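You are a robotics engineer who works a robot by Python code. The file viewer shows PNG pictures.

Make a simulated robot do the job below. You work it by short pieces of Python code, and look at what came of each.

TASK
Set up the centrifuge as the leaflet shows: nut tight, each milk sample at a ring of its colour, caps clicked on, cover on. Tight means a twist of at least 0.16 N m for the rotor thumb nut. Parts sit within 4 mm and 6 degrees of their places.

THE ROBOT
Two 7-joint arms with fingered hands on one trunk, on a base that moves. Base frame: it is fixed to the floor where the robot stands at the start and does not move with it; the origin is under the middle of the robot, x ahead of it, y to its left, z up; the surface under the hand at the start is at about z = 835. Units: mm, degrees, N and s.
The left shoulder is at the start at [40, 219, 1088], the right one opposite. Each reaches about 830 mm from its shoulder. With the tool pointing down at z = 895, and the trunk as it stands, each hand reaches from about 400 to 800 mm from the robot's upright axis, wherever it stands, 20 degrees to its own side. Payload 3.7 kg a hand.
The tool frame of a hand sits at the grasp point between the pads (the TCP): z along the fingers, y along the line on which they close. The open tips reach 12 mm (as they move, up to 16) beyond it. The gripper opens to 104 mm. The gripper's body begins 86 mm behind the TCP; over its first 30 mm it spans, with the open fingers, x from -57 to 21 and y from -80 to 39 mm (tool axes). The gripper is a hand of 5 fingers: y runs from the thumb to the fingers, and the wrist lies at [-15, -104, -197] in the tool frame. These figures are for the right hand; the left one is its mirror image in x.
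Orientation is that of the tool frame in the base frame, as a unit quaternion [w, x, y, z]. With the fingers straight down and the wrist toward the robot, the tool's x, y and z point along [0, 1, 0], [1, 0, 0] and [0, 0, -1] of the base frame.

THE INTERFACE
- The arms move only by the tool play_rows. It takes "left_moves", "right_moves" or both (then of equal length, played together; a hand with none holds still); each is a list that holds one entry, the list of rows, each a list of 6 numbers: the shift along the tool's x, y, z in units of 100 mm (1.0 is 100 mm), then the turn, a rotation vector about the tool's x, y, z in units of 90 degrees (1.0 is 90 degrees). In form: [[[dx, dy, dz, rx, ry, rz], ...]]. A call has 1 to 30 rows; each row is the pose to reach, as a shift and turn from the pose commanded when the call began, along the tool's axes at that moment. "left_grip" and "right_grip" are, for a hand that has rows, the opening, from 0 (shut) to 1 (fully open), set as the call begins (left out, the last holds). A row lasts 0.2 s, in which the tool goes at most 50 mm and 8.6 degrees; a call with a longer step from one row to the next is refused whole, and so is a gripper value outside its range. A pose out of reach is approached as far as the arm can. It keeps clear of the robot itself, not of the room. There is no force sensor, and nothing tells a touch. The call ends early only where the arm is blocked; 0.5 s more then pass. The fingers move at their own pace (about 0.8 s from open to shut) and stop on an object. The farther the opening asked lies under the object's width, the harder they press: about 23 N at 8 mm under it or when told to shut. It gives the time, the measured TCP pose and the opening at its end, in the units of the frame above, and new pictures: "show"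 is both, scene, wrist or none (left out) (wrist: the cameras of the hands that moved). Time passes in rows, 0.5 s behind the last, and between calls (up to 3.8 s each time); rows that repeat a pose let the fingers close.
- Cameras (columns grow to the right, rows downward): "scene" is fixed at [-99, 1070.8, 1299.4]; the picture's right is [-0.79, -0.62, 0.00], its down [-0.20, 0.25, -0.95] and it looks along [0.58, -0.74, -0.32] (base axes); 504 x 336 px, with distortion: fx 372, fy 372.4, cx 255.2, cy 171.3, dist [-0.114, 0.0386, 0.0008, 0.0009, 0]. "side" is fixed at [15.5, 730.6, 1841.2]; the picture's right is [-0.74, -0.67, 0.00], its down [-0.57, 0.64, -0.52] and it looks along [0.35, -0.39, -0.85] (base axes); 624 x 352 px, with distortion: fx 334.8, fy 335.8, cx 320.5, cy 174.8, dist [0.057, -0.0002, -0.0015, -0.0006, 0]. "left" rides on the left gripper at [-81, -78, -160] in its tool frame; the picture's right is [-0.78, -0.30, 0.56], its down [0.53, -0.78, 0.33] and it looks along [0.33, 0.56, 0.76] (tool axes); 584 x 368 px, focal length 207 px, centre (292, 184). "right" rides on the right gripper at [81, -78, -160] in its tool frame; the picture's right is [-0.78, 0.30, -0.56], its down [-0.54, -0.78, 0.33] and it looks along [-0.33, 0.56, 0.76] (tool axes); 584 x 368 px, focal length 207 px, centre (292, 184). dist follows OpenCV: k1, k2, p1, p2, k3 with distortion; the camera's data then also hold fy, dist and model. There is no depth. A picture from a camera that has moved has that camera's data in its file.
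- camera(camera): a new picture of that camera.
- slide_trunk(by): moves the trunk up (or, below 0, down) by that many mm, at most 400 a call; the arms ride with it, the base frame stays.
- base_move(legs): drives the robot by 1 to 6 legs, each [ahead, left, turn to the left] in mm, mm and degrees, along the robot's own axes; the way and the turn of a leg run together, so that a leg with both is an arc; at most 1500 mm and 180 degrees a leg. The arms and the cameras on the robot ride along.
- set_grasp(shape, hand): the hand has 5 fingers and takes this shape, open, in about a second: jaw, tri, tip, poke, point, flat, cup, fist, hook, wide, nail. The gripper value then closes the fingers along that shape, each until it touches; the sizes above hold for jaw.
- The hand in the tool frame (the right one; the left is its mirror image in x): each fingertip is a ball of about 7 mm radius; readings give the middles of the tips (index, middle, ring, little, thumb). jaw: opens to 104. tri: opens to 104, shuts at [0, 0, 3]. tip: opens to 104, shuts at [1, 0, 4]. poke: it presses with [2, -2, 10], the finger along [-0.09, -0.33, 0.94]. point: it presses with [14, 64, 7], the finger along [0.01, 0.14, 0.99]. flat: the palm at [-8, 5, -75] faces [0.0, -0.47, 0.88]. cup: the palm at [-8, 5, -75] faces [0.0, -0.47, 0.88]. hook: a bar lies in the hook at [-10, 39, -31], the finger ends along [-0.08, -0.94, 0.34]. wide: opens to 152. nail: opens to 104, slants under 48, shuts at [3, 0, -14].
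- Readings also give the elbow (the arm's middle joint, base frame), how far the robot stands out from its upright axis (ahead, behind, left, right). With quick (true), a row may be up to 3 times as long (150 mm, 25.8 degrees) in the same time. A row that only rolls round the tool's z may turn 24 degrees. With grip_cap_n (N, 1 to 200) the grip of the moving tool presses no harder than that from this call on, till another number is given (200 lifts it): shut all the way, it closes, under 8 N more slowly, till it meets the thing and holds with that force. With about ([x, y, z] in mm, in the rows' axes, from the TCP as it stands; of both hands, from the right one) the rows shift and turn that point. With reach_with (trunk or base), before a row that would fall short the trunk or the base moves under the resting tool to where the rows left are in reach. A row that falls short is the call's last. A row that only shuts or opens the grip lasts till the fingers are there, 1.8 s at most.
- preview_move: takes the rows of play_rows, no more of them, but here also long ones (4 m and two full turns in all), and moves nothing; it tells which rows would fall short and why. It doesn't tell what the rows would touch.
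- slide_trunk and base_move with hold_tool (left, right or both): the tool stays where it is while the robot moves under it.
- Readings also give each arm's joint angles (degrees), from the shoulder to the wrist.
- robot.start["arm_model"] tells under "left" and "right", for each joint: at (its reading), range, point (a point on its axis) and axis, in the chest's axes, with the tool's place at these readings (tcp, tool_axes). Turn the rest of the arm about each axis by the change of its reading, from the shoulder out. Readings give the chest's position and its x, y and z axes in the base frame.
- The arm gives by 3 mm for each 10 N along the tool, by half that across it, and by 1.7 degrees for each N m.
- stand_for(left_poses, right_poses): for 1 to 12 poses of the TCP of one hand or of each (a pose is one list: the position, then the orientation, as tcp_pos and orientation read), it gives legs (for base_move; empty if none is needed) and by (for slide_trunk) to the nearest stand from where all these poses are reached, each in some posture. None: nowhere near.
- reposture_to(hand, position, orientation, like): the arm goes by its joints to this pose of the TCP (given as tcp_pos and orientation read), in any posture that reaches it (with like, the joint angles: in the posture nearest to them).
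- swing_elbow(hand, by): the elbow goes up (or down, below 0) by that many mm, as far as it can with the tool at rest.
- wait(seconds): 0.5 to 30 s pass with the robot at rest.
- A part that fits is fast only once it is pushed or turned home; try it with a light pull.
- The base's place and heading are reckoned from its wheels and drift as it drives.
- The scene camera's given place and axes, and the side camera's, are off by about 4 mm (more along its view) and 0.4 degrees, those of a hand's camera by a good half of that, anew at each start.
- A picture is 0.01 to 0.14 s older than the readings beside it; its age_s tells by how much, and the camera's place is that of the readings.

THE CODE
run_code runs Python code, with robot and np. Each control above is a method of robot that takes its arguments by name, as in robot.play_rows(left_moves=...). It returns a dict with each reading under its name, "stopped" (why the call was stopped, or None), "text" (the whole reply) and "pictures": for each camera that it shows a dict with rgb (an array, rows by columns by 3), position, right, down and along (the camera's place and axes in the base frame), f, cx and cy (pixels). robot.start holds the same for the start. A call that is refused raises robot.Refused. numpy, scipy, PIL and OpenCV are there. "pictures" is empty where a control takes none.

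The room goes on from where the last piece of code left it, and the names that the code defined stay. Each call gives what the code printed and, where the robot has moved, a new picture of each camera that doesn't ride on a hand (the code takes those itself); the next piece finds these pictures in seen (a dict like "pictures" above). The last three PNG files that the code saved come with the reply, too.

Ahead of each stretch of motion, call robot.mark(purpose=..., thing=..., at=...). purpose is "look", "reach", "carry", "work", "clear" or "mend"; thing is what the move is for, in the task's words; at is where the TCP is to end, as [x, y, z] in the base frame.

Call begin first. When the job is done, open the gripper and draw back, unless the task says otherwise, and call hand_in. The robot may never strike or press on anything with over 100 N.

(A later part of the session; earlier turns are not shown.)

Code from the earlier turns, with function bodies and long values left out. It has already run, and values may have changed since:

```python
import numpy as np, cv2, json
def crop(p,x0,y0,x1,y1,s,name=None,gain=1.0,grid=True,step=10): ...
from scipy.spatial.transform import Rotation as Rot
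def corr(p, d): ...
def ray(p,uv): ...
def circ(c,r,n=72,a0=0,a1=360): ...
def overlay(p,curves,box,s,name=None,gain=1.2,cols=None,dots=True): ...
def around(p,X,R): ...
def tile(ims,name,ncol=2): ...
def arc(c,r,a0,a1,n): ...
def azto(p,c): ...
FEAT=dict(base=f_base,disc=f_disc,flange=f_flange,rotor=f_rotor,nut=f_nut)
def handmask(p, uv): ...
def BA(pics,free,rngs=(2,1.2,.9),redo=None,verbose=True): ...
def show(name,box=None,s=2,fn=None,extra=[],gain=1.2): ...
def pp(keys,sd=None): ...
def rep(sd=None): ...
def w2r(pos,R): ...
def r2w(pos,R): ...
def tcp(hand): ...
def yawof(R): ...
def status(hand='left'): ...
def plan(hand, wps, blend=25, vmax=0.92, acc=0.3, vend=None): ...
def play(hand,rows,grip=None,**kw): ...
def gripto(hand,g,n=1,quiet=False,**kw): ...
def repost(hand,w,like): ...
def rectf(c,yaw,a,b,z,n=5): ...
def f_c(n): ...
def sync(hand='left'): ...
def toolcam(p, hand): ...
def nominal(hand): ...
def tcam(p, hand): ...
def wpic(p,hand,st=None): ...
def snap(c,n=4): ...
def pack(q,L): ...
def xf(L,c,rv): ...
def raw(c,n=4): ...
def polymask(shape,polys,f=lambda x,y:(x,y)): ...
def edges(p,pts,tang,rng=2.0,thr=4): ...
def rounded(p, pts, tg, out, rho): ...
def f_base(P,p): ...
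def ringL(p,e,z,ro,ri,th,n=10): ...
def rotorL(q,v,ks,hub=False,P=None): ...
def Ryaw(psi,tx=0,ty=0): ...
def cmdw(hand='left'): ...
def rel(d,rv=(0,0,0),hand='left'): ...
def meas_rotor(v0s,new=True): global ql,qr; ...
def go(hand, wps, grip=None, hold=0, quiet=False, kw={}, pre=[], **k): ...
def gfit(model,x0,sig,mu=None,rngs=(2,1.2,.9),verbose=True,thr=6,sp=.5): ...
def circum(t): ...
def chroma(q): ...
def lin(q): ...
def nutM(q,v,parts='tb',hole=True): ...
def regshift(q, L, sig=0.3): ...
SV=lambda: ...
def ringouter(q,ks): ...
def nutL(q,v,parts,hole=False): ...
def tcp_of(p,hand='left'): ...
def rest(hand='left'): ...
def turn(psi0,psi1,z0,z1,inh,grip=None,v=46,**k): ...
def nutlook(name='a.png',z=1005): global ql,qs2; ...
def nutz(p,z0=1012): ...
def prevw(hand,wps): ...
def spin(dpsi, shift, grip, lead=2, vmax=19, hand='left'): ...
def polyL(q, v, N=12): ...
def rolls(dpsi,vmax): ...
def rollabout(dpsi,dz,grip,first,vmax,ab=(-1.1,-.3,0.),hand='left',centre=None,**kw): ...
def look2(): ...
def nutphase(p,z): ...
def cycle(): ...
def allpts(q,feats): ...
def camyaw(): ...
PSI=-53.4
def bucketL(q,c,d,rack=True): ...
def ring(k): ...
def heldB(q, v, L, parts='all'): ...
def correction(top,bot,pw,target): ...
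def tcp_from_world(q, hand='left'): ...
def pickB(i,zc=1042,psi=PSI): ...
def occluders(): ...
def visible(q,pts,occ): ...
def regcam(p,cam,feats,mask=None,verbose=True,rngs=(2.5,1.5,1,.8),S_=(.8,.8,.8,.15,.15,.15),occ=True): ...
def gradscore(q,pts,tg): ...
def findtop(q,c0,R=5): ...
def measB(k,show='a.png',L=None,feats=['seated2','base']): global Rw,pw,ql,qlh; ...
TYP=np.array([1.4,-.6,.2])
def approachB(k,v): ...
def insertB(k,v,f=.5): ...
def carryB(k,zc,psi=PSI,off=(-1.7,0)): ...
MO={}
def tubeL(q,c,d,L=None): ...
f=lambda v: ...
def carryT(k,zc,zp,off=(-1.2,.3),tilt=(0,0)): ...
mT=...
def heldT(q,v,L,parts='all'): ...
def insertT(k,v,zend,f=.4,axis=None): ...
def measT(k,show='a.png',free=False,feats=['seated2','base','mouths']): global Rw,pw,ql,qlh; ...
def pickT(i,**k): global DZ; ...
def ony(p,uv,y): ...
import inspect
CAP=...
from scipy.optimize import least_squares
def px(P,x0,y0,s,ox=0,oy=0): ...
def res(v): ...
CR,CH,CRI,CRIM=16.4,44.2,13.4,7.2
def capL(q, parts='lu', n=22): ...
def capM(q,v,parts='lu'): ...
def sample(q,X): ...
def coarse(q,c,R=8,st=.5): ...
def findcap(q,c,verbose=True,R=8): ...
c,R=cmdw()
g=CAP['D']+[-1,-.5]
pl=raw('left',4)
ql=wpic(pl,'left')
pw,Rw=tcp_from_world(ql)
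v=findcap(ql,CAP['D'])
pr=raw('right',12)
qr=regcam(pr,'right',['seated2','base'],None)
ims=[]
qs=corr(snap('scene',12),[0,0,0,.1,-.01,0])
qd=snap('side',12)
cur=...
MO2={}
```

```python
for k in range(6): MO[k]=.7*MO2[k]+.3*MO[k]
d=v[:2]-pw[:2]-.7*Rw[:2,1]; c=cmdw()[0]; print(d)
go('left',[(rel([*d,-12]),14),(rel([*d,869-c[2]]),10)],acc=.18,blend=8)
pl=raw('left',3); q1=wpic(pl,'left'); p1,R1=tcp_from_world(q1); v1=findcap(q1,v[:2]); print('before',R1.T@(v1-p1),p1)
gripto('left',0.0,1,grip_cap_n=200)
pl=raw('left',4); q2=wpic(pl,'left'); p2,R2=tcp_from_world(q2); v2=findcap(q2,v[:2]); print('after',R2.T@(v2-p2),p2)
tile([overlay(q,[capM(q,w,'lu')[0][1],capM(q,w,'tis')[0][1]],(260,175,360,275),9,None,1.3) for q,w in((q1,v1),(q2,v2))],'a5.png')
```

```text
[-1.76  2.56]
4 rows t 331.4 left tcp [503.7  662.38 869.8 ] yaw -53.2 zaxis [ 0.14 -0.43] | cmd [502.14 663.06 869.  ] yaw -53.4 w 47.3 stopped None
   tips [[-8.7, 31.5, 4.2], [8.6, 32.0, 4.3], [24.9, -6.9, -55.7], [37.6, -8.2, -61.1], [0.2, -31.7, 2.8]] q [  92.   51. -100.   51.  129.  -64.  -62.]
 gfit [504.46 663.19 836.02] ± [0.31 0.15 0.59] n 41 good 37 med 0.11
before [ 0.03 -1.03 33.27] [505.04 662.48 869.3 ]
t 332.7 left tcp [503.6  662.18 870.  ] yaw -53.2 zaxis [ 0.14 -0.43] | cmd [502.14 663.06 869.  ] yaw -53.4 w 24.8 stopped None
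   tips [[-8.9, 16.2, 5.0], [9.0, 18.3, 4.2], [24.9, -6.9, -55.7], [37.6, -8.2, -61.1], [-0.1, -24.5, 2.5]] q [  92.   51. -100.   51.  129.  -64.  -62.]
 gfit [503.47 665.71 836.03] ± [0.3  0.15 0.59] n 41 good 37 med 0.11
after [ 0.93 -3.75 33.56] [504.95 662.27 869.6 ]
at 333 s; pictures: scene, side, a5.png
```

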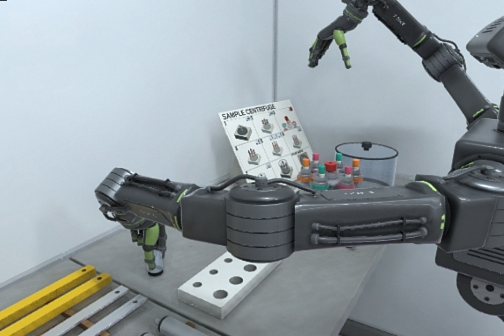

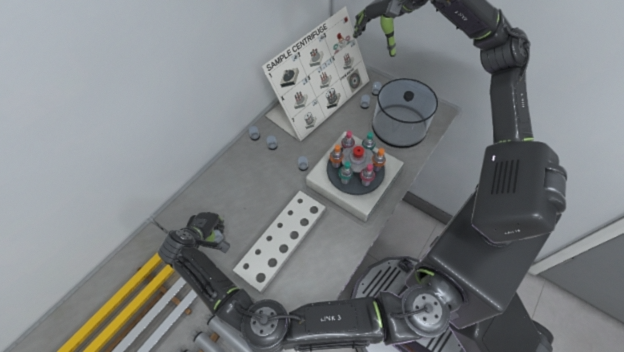

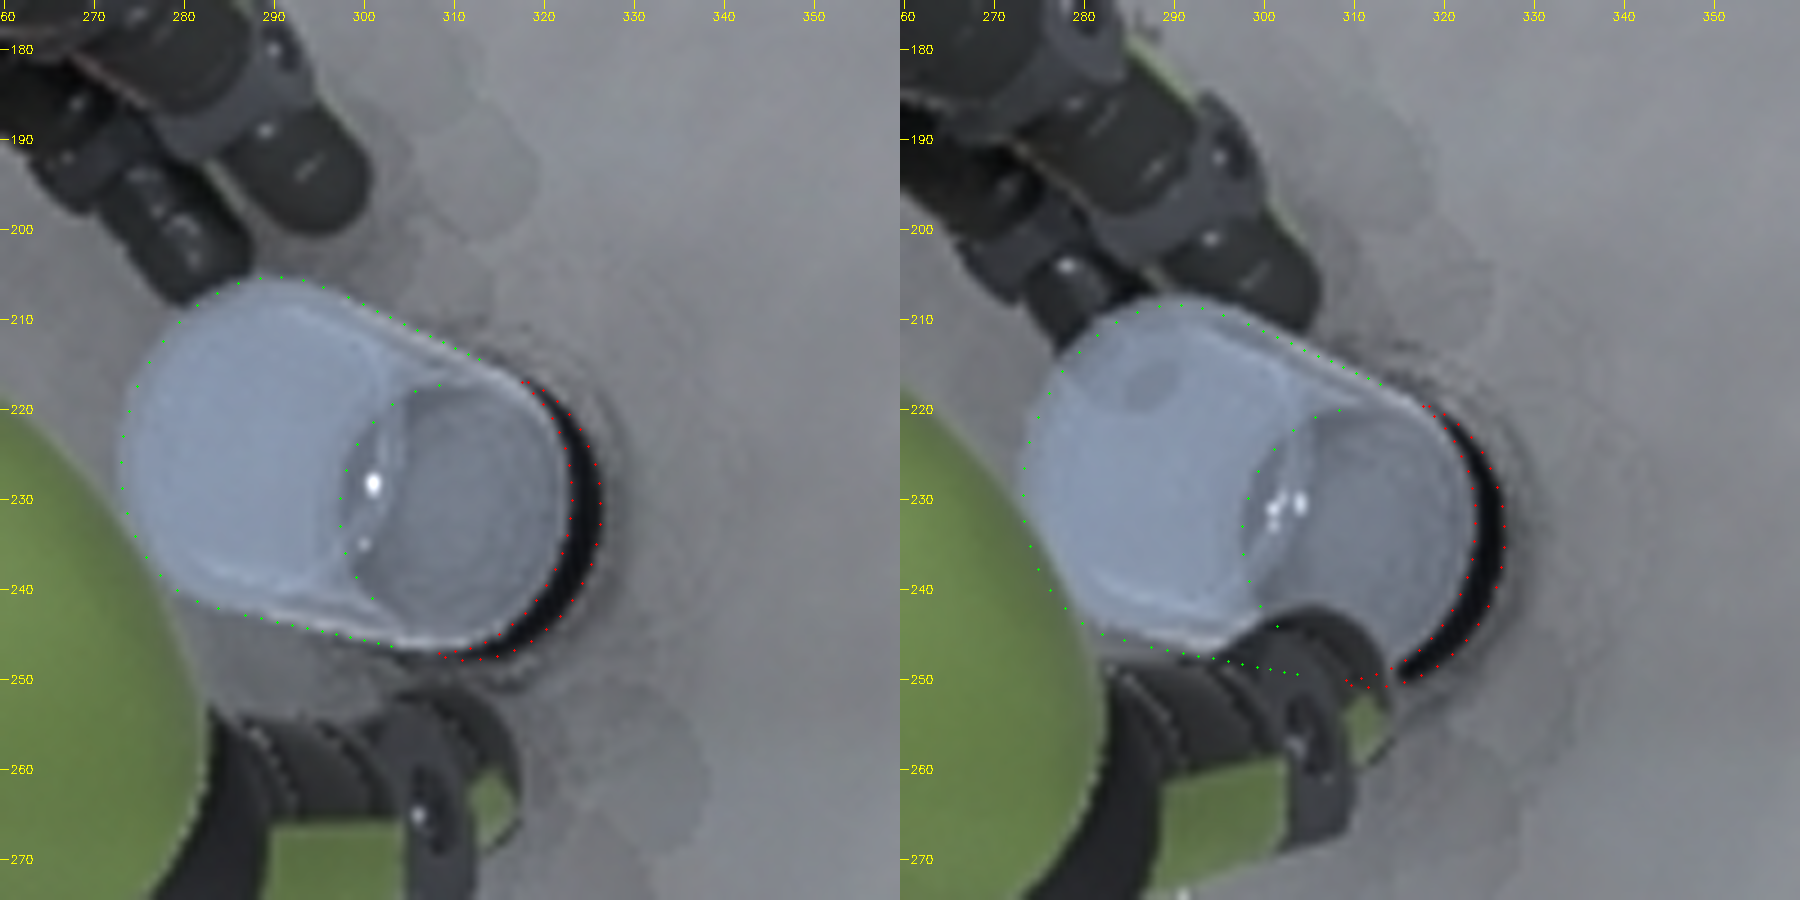

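```python
INH=R2.T@(v2-p2)
def carryC(k,INH,hand='left',psi=PSI,zl=900,via=None,typ=TYP,zc=1064):
    R1=Ryaw(psi); g=np.r_[MO[k],997.]-R1@INH-np.array(typ); c,R=cmdw(hand)
    robot.mark(purpose='carry',thing='cap',at=[float(g[0]),float(g[1]),float(g[2]-19)])
    w=[([c[0],c[1],zl,R],18)]+(via or [])+[[g[0],g[1],zc,R1],([g[0],g[1],g[2]+14,R1],12),([*g,R1],6)]
    go(hand,w,blend=[25]+[70]*len(via or [])+[10,0,0],acc=.2)
carryC(4,INH,via=[[330,370,1064,PSI]])
def heldC(q,INH,hand='left',verbose=True,mask=None):
    pw,Rw=tcp_from_world(q,hand); c=pw+Rw@INH; rv=np.degrees(np.cross([0,0,-1.],Rw[:,2])); qq=dict(q); qq['mask']=mask
    c0,_=coarse(qq,c,2,.25)
    return gfit(lambda v:capM(qq,v,'lut'),[*c0,rv[0],rv[1]],[2,2,.5,2,2],mu=[*c,rv[0],rv[1]],rngs=(1.3,1,.9),verbose=verbose),pw,Rw
pl=raw('left',6); ql=regcam(pl,'left',['seated2','base'],mT)
v,pw,Rw=heldC(ql,INH); print(pw-cmdw()[0],Rw.T@(v[:3]-pw),v[:2]-MO[4])
overlay(ql,[capM(ql,v,'lu')[0][1],capM(ql,v,'tis')[0][1],circ([*MO[4],978],17.5,40),circ([*MO[4],993],12.8,30),ql['used']],(255,175,360,275),12,'a6.png',1.4)
```

```text
19 rows t 337.0 left tcp [ 266.1   230.86 1042.5 ] yaw -53.2 zaxis [ 0.4  -0.47] | cmd [ 265.81  236.54 1030.36] yaw -53.4 w 23.4 stopped None
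   tips [[-9.4, 18.2, 3.7], [9.3, 20.6, 4.8], [24.3, -4.9, -66.2], [36.4, -4.8, -70.3], [0.4, -17.0, 0.5]] q [ 132.   24. -104.  116.  102.  -48.   42.]
   reg left [ 0.38 -0.17  0.7   0.01  0.04 -0.02] 59 0.11
 gfit [ 268.71  234.52 1009.91    0.63    0.28] ± [0.51 0.32 0.48 0.61 1.41] n 22 good 15 med 0.25
[ 1.54 -6.53 13.02] [ 3.76 -3.16 33.44] [ 2.99 -4.98]
at 337 s; pictures: scene, side, a6.png
```

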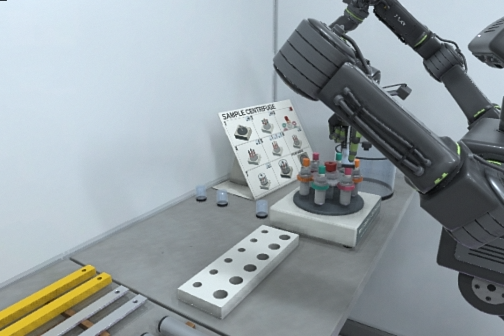

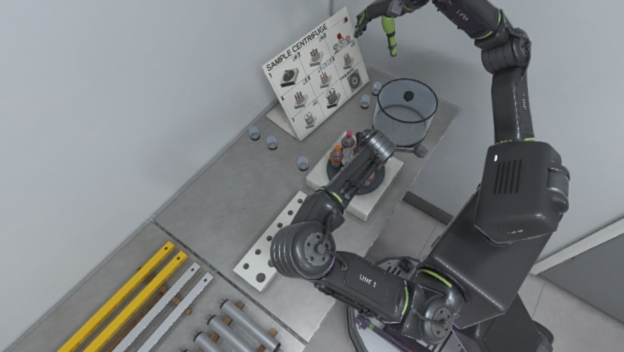

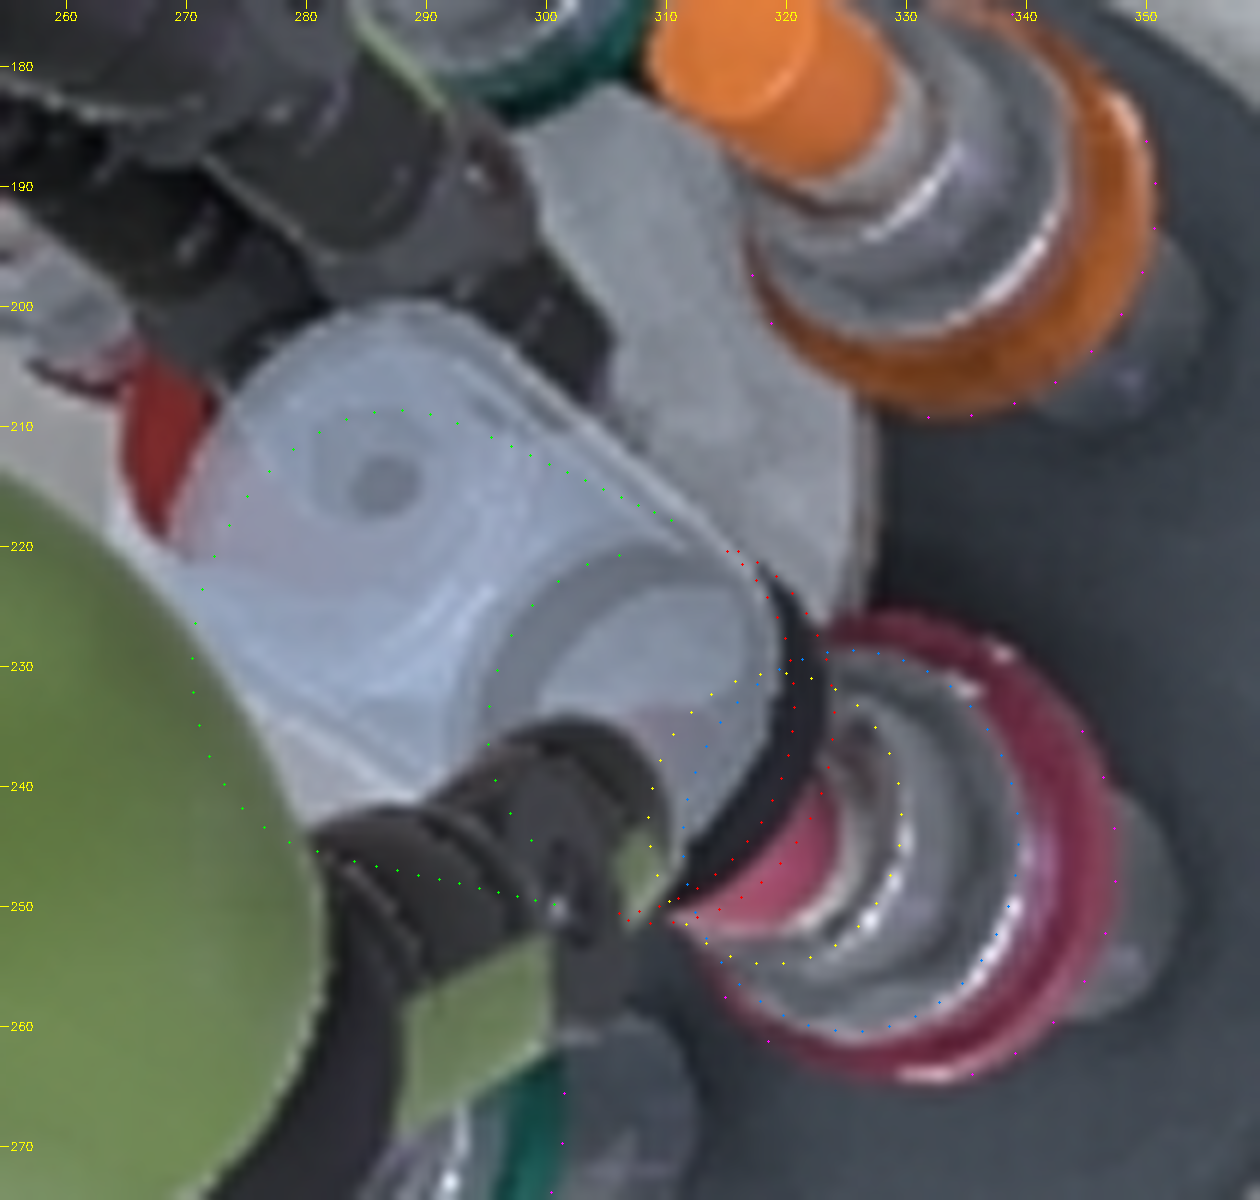

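```python
qs=corr(snap('scene',8),[0,0,0,.1,-.01,0]); qr=snap('right',6); qd=snap('side',6)
tile([crop(qs,310,120,380,205,10,None,1.2),crop(qr,0,250,110,368,7,None,1.4)],'b1.png')
robot.mark(purpose='mend',thing='cap',at=[266.,234.,1060.])
go('left',[(rel([0,-3,12]),8),(rel([0,-3,30]),8)],acc=.15,blend=4)
pl=raw('left',6); ql=regcam(pl,'left',['seated2','base'],mT); pw,Rw=tcp_from_world(ql); print(pw,pw-cmdw()[0])
qs=corr(snap('scene',8),[0,0,0,.1,-.01,0])
tile([crop(ql,255,175,360,275,9,None,1.4),crop(qs,310,120,380,205,10,None,1.2)],'b2.png')
```

```text
5 rows t 339.2 left tcp [ 265.8   233.06 1060.4 ] yaw -53.2 zaxis [ 0.18 -0.18] | cmd [ 265.81  233.54 1060.36] yaw -53.4 w 20.8 stopped None
   tips [[-9.1, 18.2, 3.8], [10.0, 19.4, 5.1], [24.3, -4.9, -66.2], [36.4, -4.8, -70.3], [-0.5, -19.7, 1.8]] q [ 133.   25. -102.  114.  106.  -51.   39.]
   reg left [-0.03 -0.4   0.16  0.08  0.   -0.01] 61 0.11
[ 267.72  232.04 1060.68] [ 1.91 -1.49  0.32]
at 339 s; pictures: scene, side, b1.png, b2.png
```

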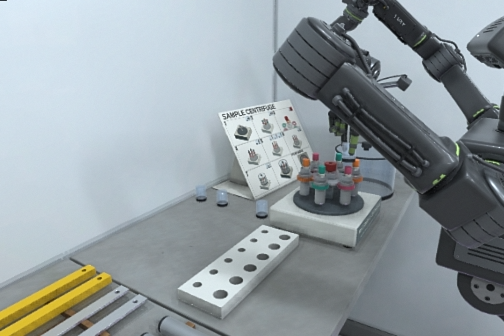

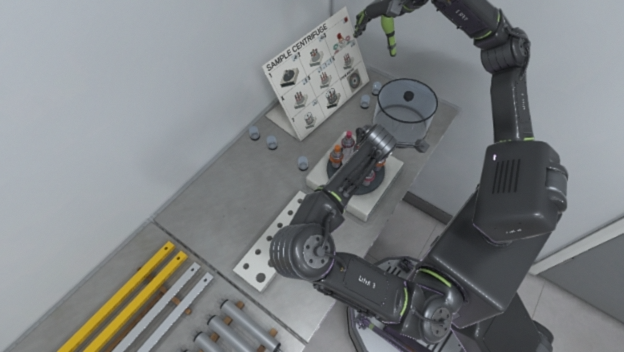

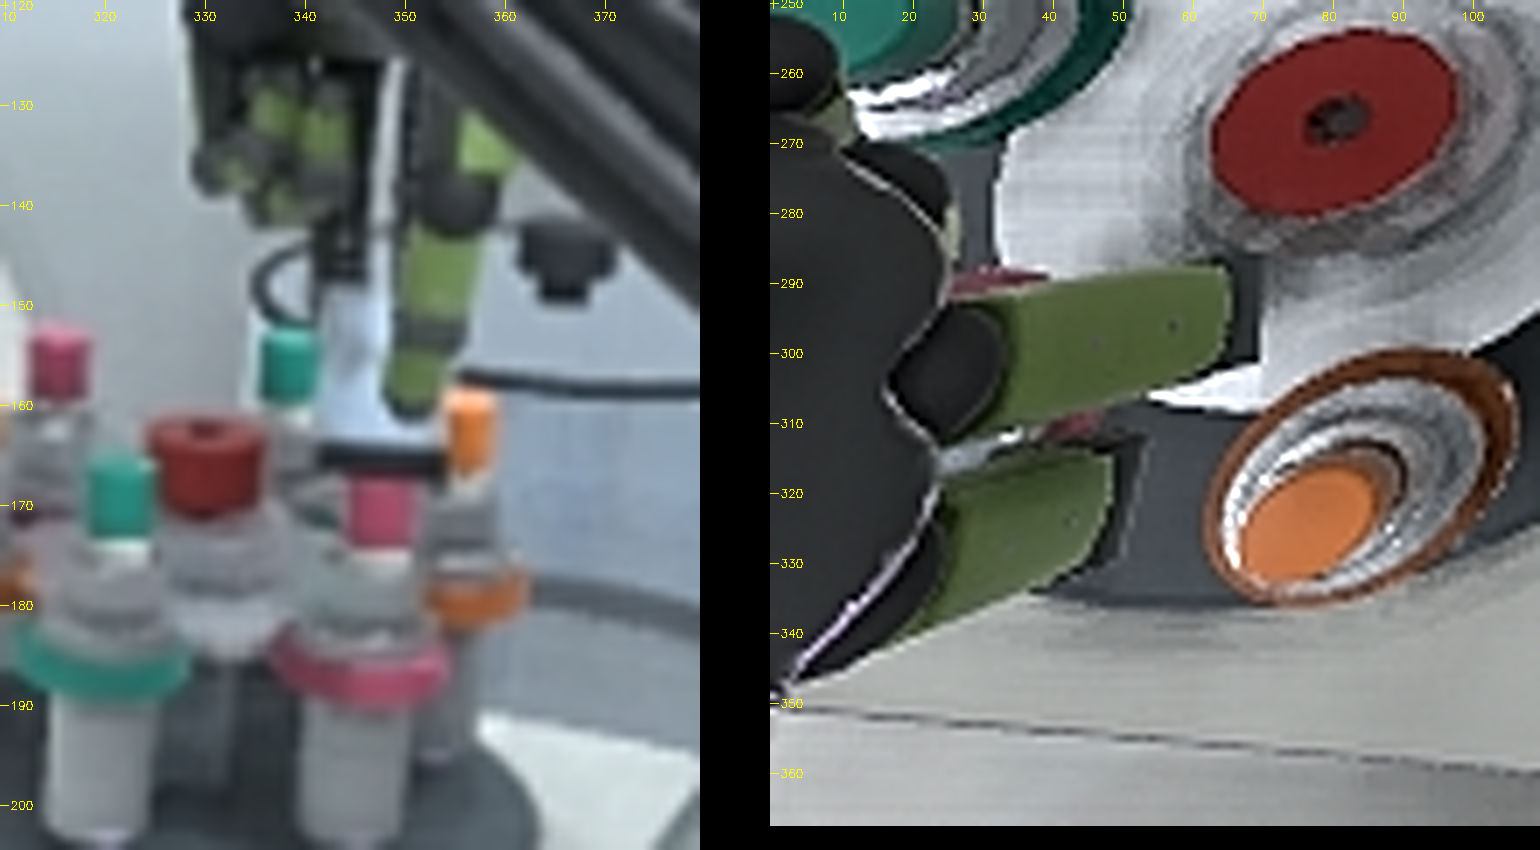

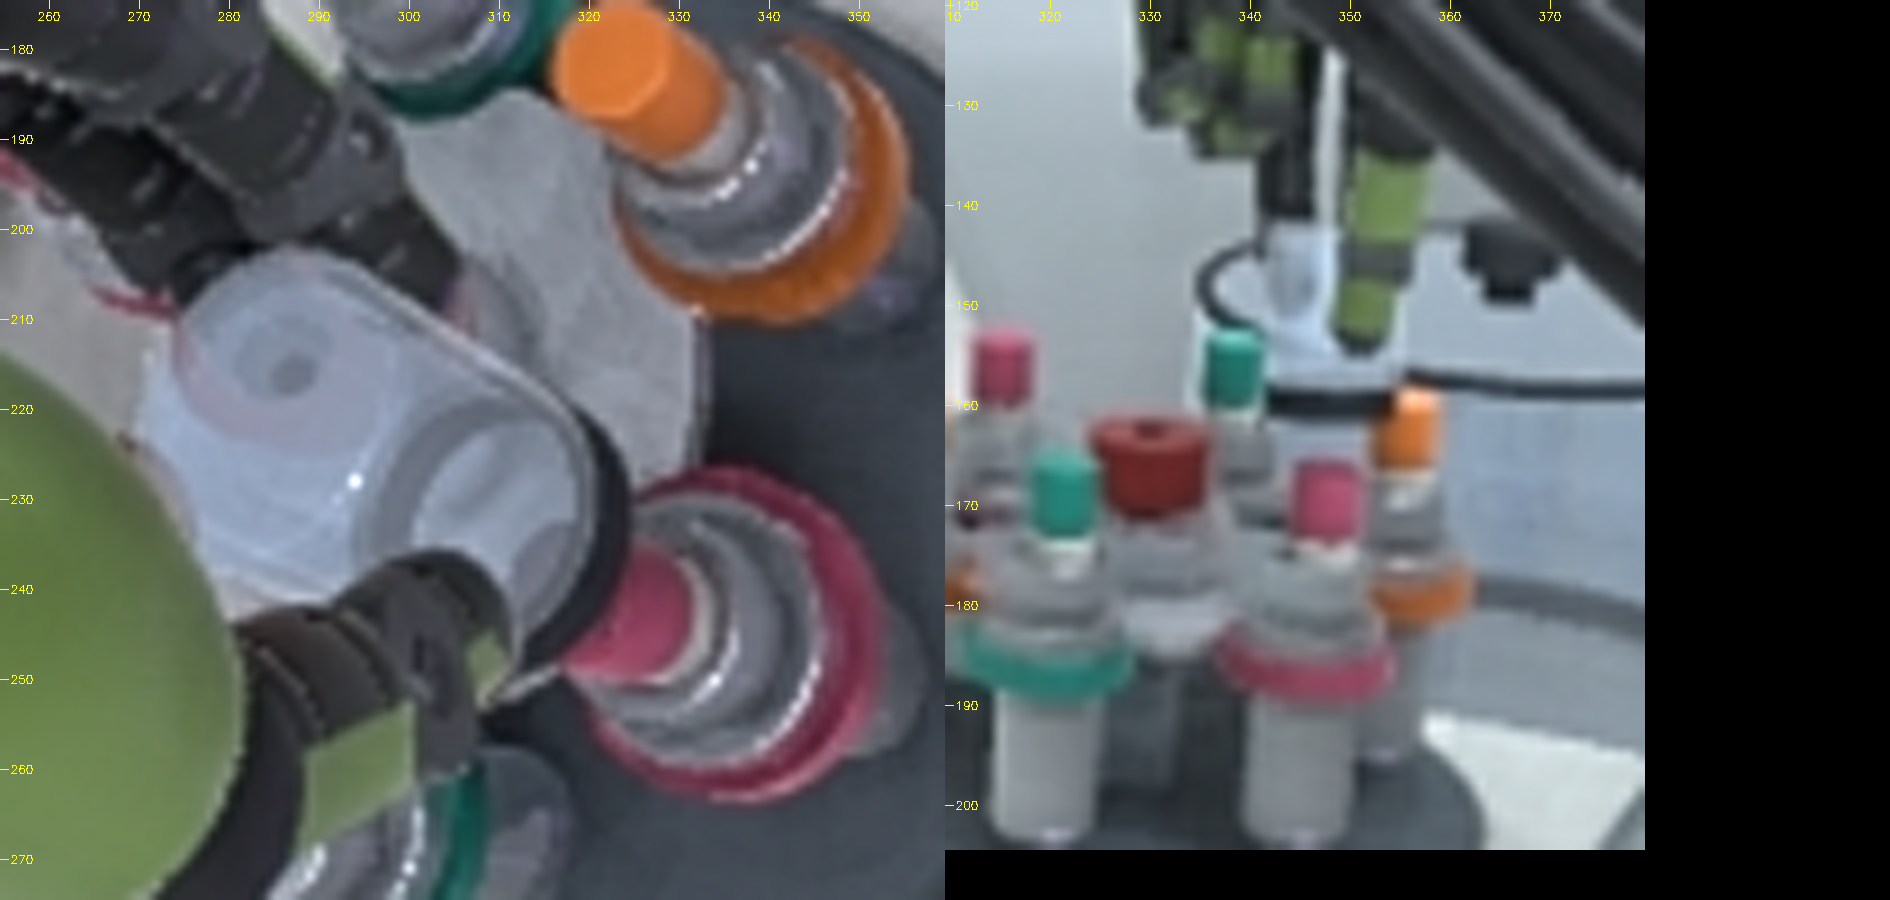

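```python
f=lambda X,Y:(255+X/9-.5,175+Y/9-.5)
lo=[f(*u) for u in [(590,412),(618,455),(631,510),(622,570),(595,620),(565,660)]]
up=[f(*u) for u in [(583,420),(597,470),(598,520),(585,570),(560,620),(530,660)]]
top=[f(*u) for u in [(140,400),(175,320),(225,270),(280,249),(330,252)]]
inn=[f(*u) for u in [(353,540),(365,480),(410,425),(470,398),(520,398)]]
sd_=[f(*u) for u in [(400,288),(470,333),(540,378)]]
def cpose(v):
    return np.array(v[:3]),Rot.from_rotvec(np.radians([v[3],v[4],0])).as_matrix()
def res(v):
    c,R=cpose(v); C=R.T@(ql['position']-c); o=[]
    for P,(r,z) in((lo,(CR,0)),(up,(CR,CRIM)),(top,(CR-.15,CH)),(inn,(CRI,CRIM))):
        d=ray(ql,np.array(P))@R; X=C+d*((z-C[2])/d[:,2])[:,None]; o+=list(np.linalg.norm(X[:,:2],axis=1)-r)
    d=ray(ql,np.array(sd_))@R; dd=d[:,:2]/np.linalg.norm(d[:,:2],axis=1)[:,None]; o+=list(np.abs(C[0]*dd[:,1]-C[1]*dd[:,0])-CR)
    return np.array(o)
s=least_squares(res,[266,234,1031,0,0],loss='soft_l1',f_scale=.3); print(s.x,np.abs(s.fun).mean(),np.sqrt(np.diag(np.linalg.inv(s.jac.T@s.jac)))*.25)
mC=polymask(ql['rgb'].shape,[[(250,205),(265,218),(277,235),(282,241),(290,240),(296,235),(303,234),(309,237),(313,244),(313,251),(309,256),(315,262),(315,280),(250,280)]])
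ql['mask']=mC
v=gfit(lambda v:capM(ql,v,'lutis'),s.x,[2,2,2,3,3],rngs=(1.2,1,.8))
print(Rw.T@(v[:3]-pw))
tile([overlay(ql,[capM(ql,v,'lu')[0][1],capM(ql,v,'tis')[0][1],circ([*MO[4],978],17.5,40),circ([*MO[4],993],12.8,30)],(262,190,360,270),10,None,1.4),
 overlay(qs,[capM(qs,v,'lu')[0][1],capM(qs,v,'ts')[0][1],np.vstack([circ([*MO[k],1017],8.4,12) for k in range(6)]),circ([*MO[4],993],12.8,20),circ([*ring(4),963],22,20)],(325,135,370,195),14,None,1.2)],'b3.png')
```

```text
[ 263.25  235.83 1037.99    5.32    0.13] 0.31370950566256517 [0.45 0.24 0.8  0.48 0.59]
 gfit [ 263.26  235.7  1038.46    4.62    0.81] ± [0.48 0.21 0.87 0.45 0.73] n 63 good 45 med 0.15
[-1.36 -5.68 22.2 ]
at 339 s; pictures: b3.png
```

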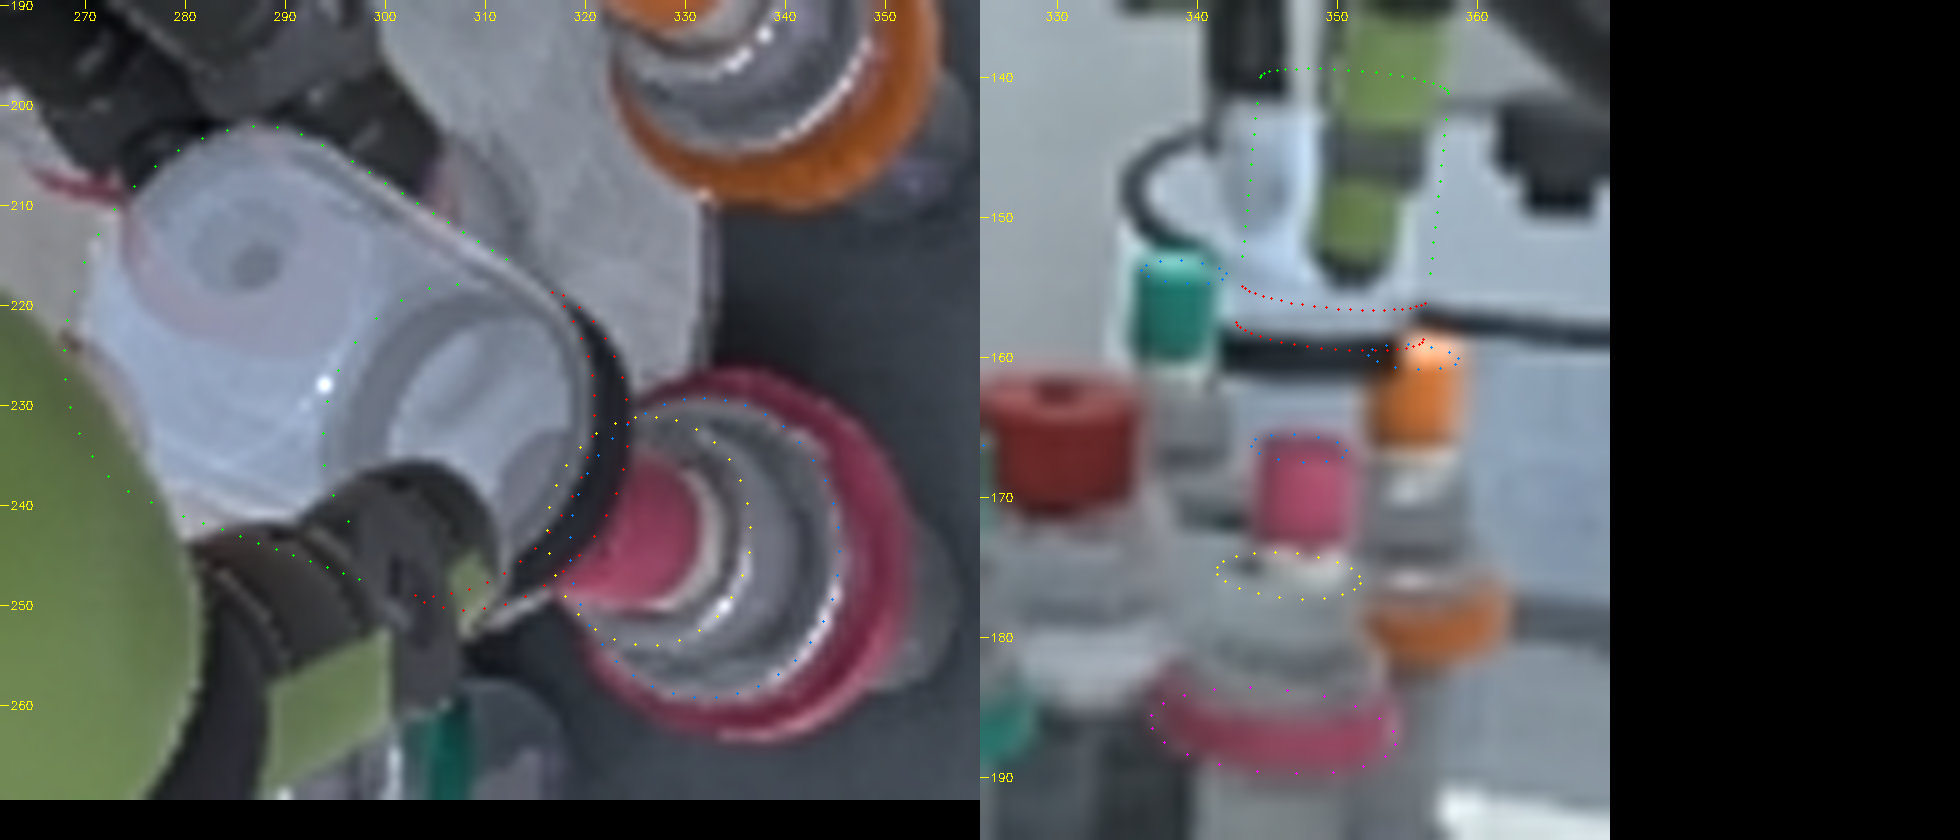

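```python
qs=corr(snap('scene',20),[0,0,0,.1,-.01,0])
qs['mask']=polymask(qs['rgb'].shape,[[(347,130),(362,130),(362,170),(352,170),(352,156),(347,156)],[(330,150),(341.5,150),(341.5,170),(330,170)]])
def m2(v):
    a=capM(qs,v,'lu')[0]
    return capM(ql,v,'luti')+[a,a]
x0=[267,235.8,1033,4.6,0]
v=gfit(m2,x0,[2,2,2,3,3],rngs=(1.3,1,.8))
print(Rw.T@(v[:3]-pw))
tile([overlay(ql,[capM(ql,v,'lu')[0][1],capM(ql,v,'tis')[0][1],circ([*MO[4],978],17.5,40),circ([*MO[4],993],12.8,30)],(262,190,360,270),10,None,1.4),
 overlay(qs,[capM(qs,v,'lu')[0][1],capM(qs,v,'ts')[0][1],np.vstack([circ([*MO[k],1017],8.4,12) for k in range(6)]),circ([*MO[4],993],12.8,20),circ([*ring(4),963],22,20)],(325,135,370,195),14,None,1.2)],'b4.png')
```

```text
gfit [ 265.85  235.47 1031.19    6.75    5.89] ± [0.23 0.19 0.27 0.48 0.67] n 98 good 91 med 0.14
[ 0.6  -3.98 29.48]
at 339 s; pictures: b4.png
```

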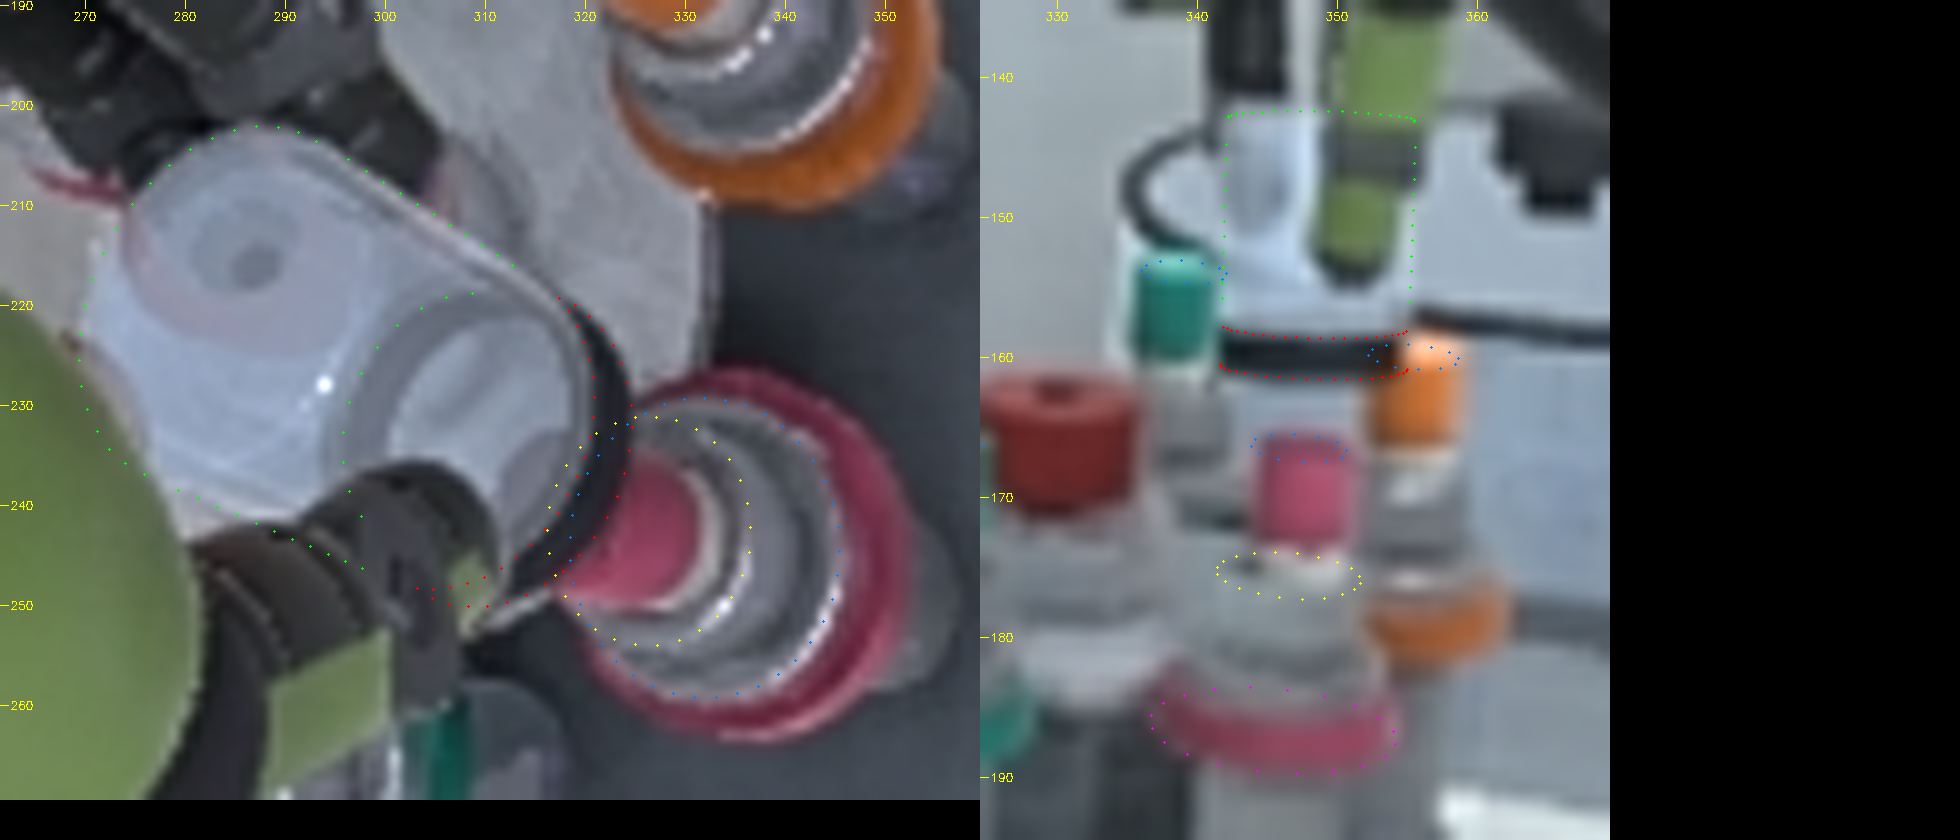

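```python
def capfix(v,pw,tgt,hand='left',ft=1.):
    # world shift of the TCP and turn that level the cap and bring its bottom centre to tgt
    rv=-ft*np.array([v[3],v[4],0]); R=Rot.from_rotvec(np.radians(rv)).as_matrix()
    return np.array(tgt)-(pw+R@(np.array(v[:3])-pw)),rv
def predict(ih,pw,Rw):
    c=pw+Rw@ih[0]; a=Rw@ih[1]; return np.r_[c,np.degrees(np.cross([0,0,1.],a))[:2]]
def inhand(v,pw,Rw):
    c,R=cpose(v); return (Rw.T@(c-pw),Rw.T@R[:,2])
IH=inhand(v,pw,Rw); print(IH)
d,rv=capfix(v,pw,[*MO[4],1023]); print(d,rv)
robot.mark(purpose='mend',thing='cap',at=[float(x) for x in cmdw()[0]+d])
go('left',[(rel(d,rv),20)],acc=.13)
pl=raw('left',6); ql=regcam(pl,'left',['seated2','base'],mT); pw,Rw=tcp_from_world(ql); print(pw,pw-cmdw()[0]); ql['mask']=mC
qs=corr(snap('scene',20),[0,0,0,.1,-.01,0]); qs['mask']=polymask(qs['rgb'].shape,[[(352.5,130),(362,130),(362,170),(352.5,170)],[(330,150),(341,150),(341,170),(330,170)]])
x0=predict(IH,pw,Rw); print(x0)
v=gfit(m2,x0,[2,2,2,3,3],rngs=(1.3,1,.8)); print(inhand(v,pw,Rw),v[:2]-MO[4])
def showC(k,name):
    tile([overlay(ql,[capM(ql,v,'lu')[0][1],capM(ql,v,'tis')[0][1],circ([*MO[k],978],17.5,40),circ([*MO[k],993],12.8,30)],(262,190,360,270),10,None,1.4),
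 overlay(qs,[capM(qs,v,'lu')[0][1],capM(qs,v,'ts')[0][1],np.vstack([circ([*MO[j],1018],8.4,12) for j in range(6)]),circ([*MO[k],993],12.8,20),circ([*ring(k),963],22,20)],around(qs,np.array([*MO[k],1010.]),65),14,None,1.2)],name)
showC(4,'b5.png')
```

```text
(array([ 0.6 , -3.98, 29.48]), array([ 0.01,  0.16, -0.99]))
[-3.18  7.53 -7.96] [-6.75 -5.89 -0.  ]
5 rows t 340.6 left tcp [ 262.51  240.06 1051.7 ] yaw -53.2 zaxis [ 5.85 -6.72] | cmd [ 262.63  241.07 1052.4 ] yaw -53.5 w 20.8 stopped None
   tips [[-9.1, 18.2, 3.8], [10.0, 19.4, 5.1], [24.3, -4.9, -66.2], [36.4, -4.8, -70.3], [-0.5, -19.7, 1.8]] q [ 135.   30. -105.  124.   92.  -42.   50.]
   reg left [-0.34  0.26  0.68 -0.01 -0.08 -0.01] 62 0.1
[ 264.1   238.96 1052.48] [ 1.46 -2.11  0.08]
[ 265.19  238.98 1022.75    0.16    0.17]
 gfit [ 265.52  238.88 1022.2     0.29    0.64] ± [0.24 0.2  0.24 0.47 0.67] n 99 good 90 med 0.10
(array([ 0.8 , -3.79, 30.06]), array([ 0.02,  0.17, -0.99])) [-0.2  -0.63]
at 341 s; pictures: scene, side, b5.png
```

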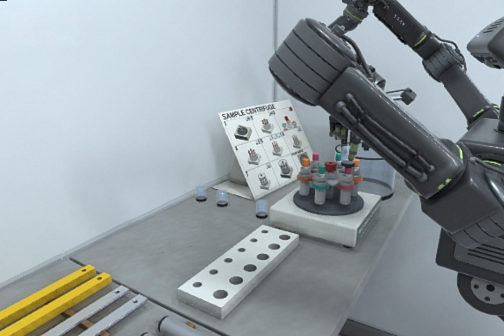

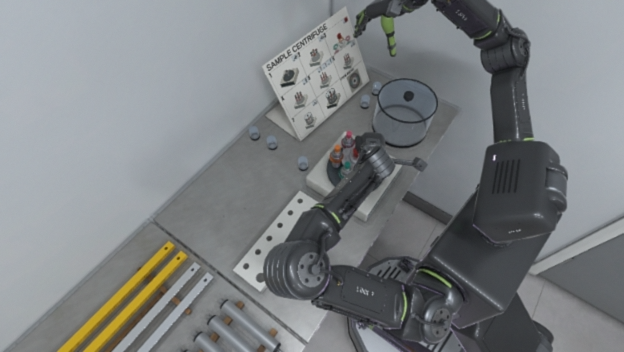

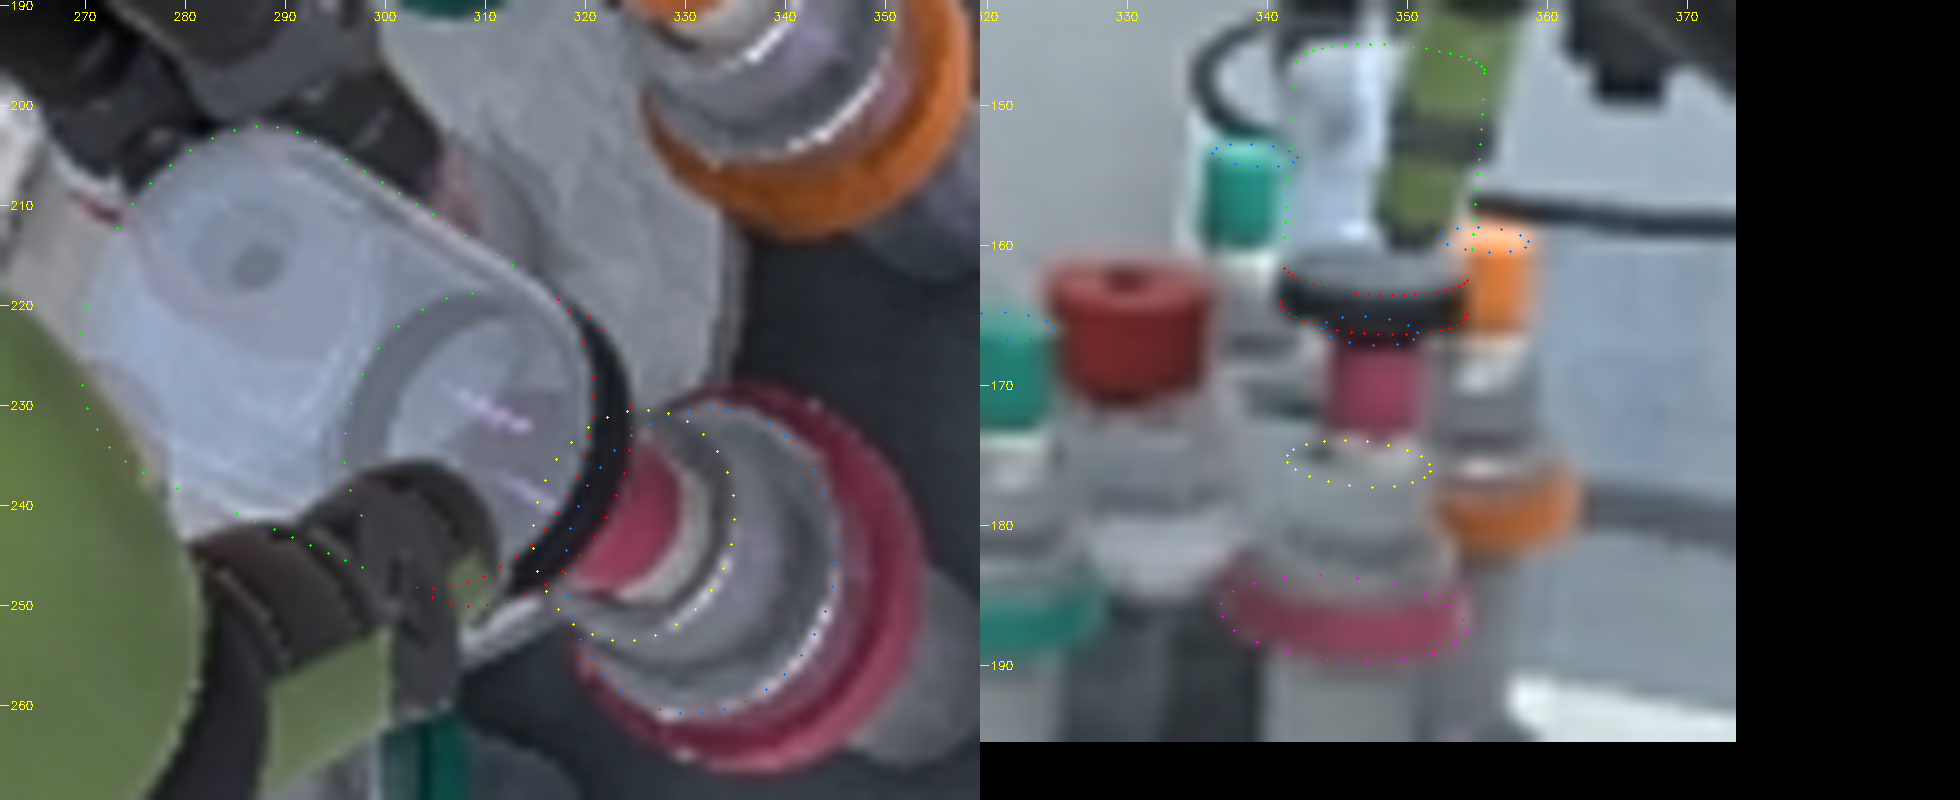

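```python
def bucketM(q,c):
    az,d=azto(q,c); return pack(q,[arc([*c,978],17.5,az-85,az+85,30),arc([*c,993],12.8,az-80,az+80,20)])
b=gfit(lambda c:bucketM(ql,c),MO[4],[1,1],rngs=(1,.8)); print(b-MO[4])
IH=inhand(v,pw,Rw)
d,rv=capfix(v,pw,[*(.5*(MO[4]+b)),996],ft=.6); print(d,rv)
robot.mark(purpose='carry',thing='cap',at=[float(x) for x in cmdw()[0]+d-[0,0,18]])
go('left',[(rel([d[0],d[1],-4],rv),6),(rel(d,rv),8)],acc=.12,blend=2)
pl=raw('left',6); ql=regcam(pl,'left',['seated2','base'],mT); pw,Rw=tcp_from_world(ql); print(pw,pw-cmdw()[0]); ql['mask']=mC
qs=corr(snap('scene',20),[0,0,0,.1,-.01,0]); qs['mask']=None
x0=predict(IH,pw,Rw); print(x0)
v=gfit(m2,x0,[2,2,2,3,3],rngs=(1.3,1,.8)); print(inhand(v,pw,Rw),v[:2]-MO[4])
showC(4,'b6.png')
```

```text
gfit [265.83 240.11] ± [0.25 0.22] n 31 good 11 med 0.48
[0.11 0.6 ]
[  0.05   1.02 -26.21] [-0.17 -0.38 -0.  ]
4 rows t 341.9 left tcp [ 261.61  241.46 1026.4 ] yaw -53.2 zaxis [ 6.13 -7.23] | cmd [ 262.69  242.09 1026.19] yaw -53.5 w 21.0 stopped None
   tips [[-9.1, 18.2, 3.8], [10.0, 19.4, 5.1], [24.3, -4.9, -66.2], [36.4, -4.8, -70.3], [-0.2, -17.7, 1.5]] q [ 132.   30. -107.  127.   84.  -40.   56.]
   reg left [-0.7  -0.17  0.59  0.05 -0.13 -0.02] 52 0.1
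[ 263.67  240.27 1026.77] [ 0.98 -1.82  0.57]
[265.19 239.99 996.49  -0.09   0.45]
 gfit [265.34 240.29 996.58   0.08   1.13] ± [0.26 0.22 0.23 0.54 0.86] n 136 good 121 med 0.10
(array([ 1.1 , -3.92, 29.96]), array([ 0.02,  0.17, -0.98])) [-0.38  0.78]
at 342 s; pictures: scene, side, b6.png
```

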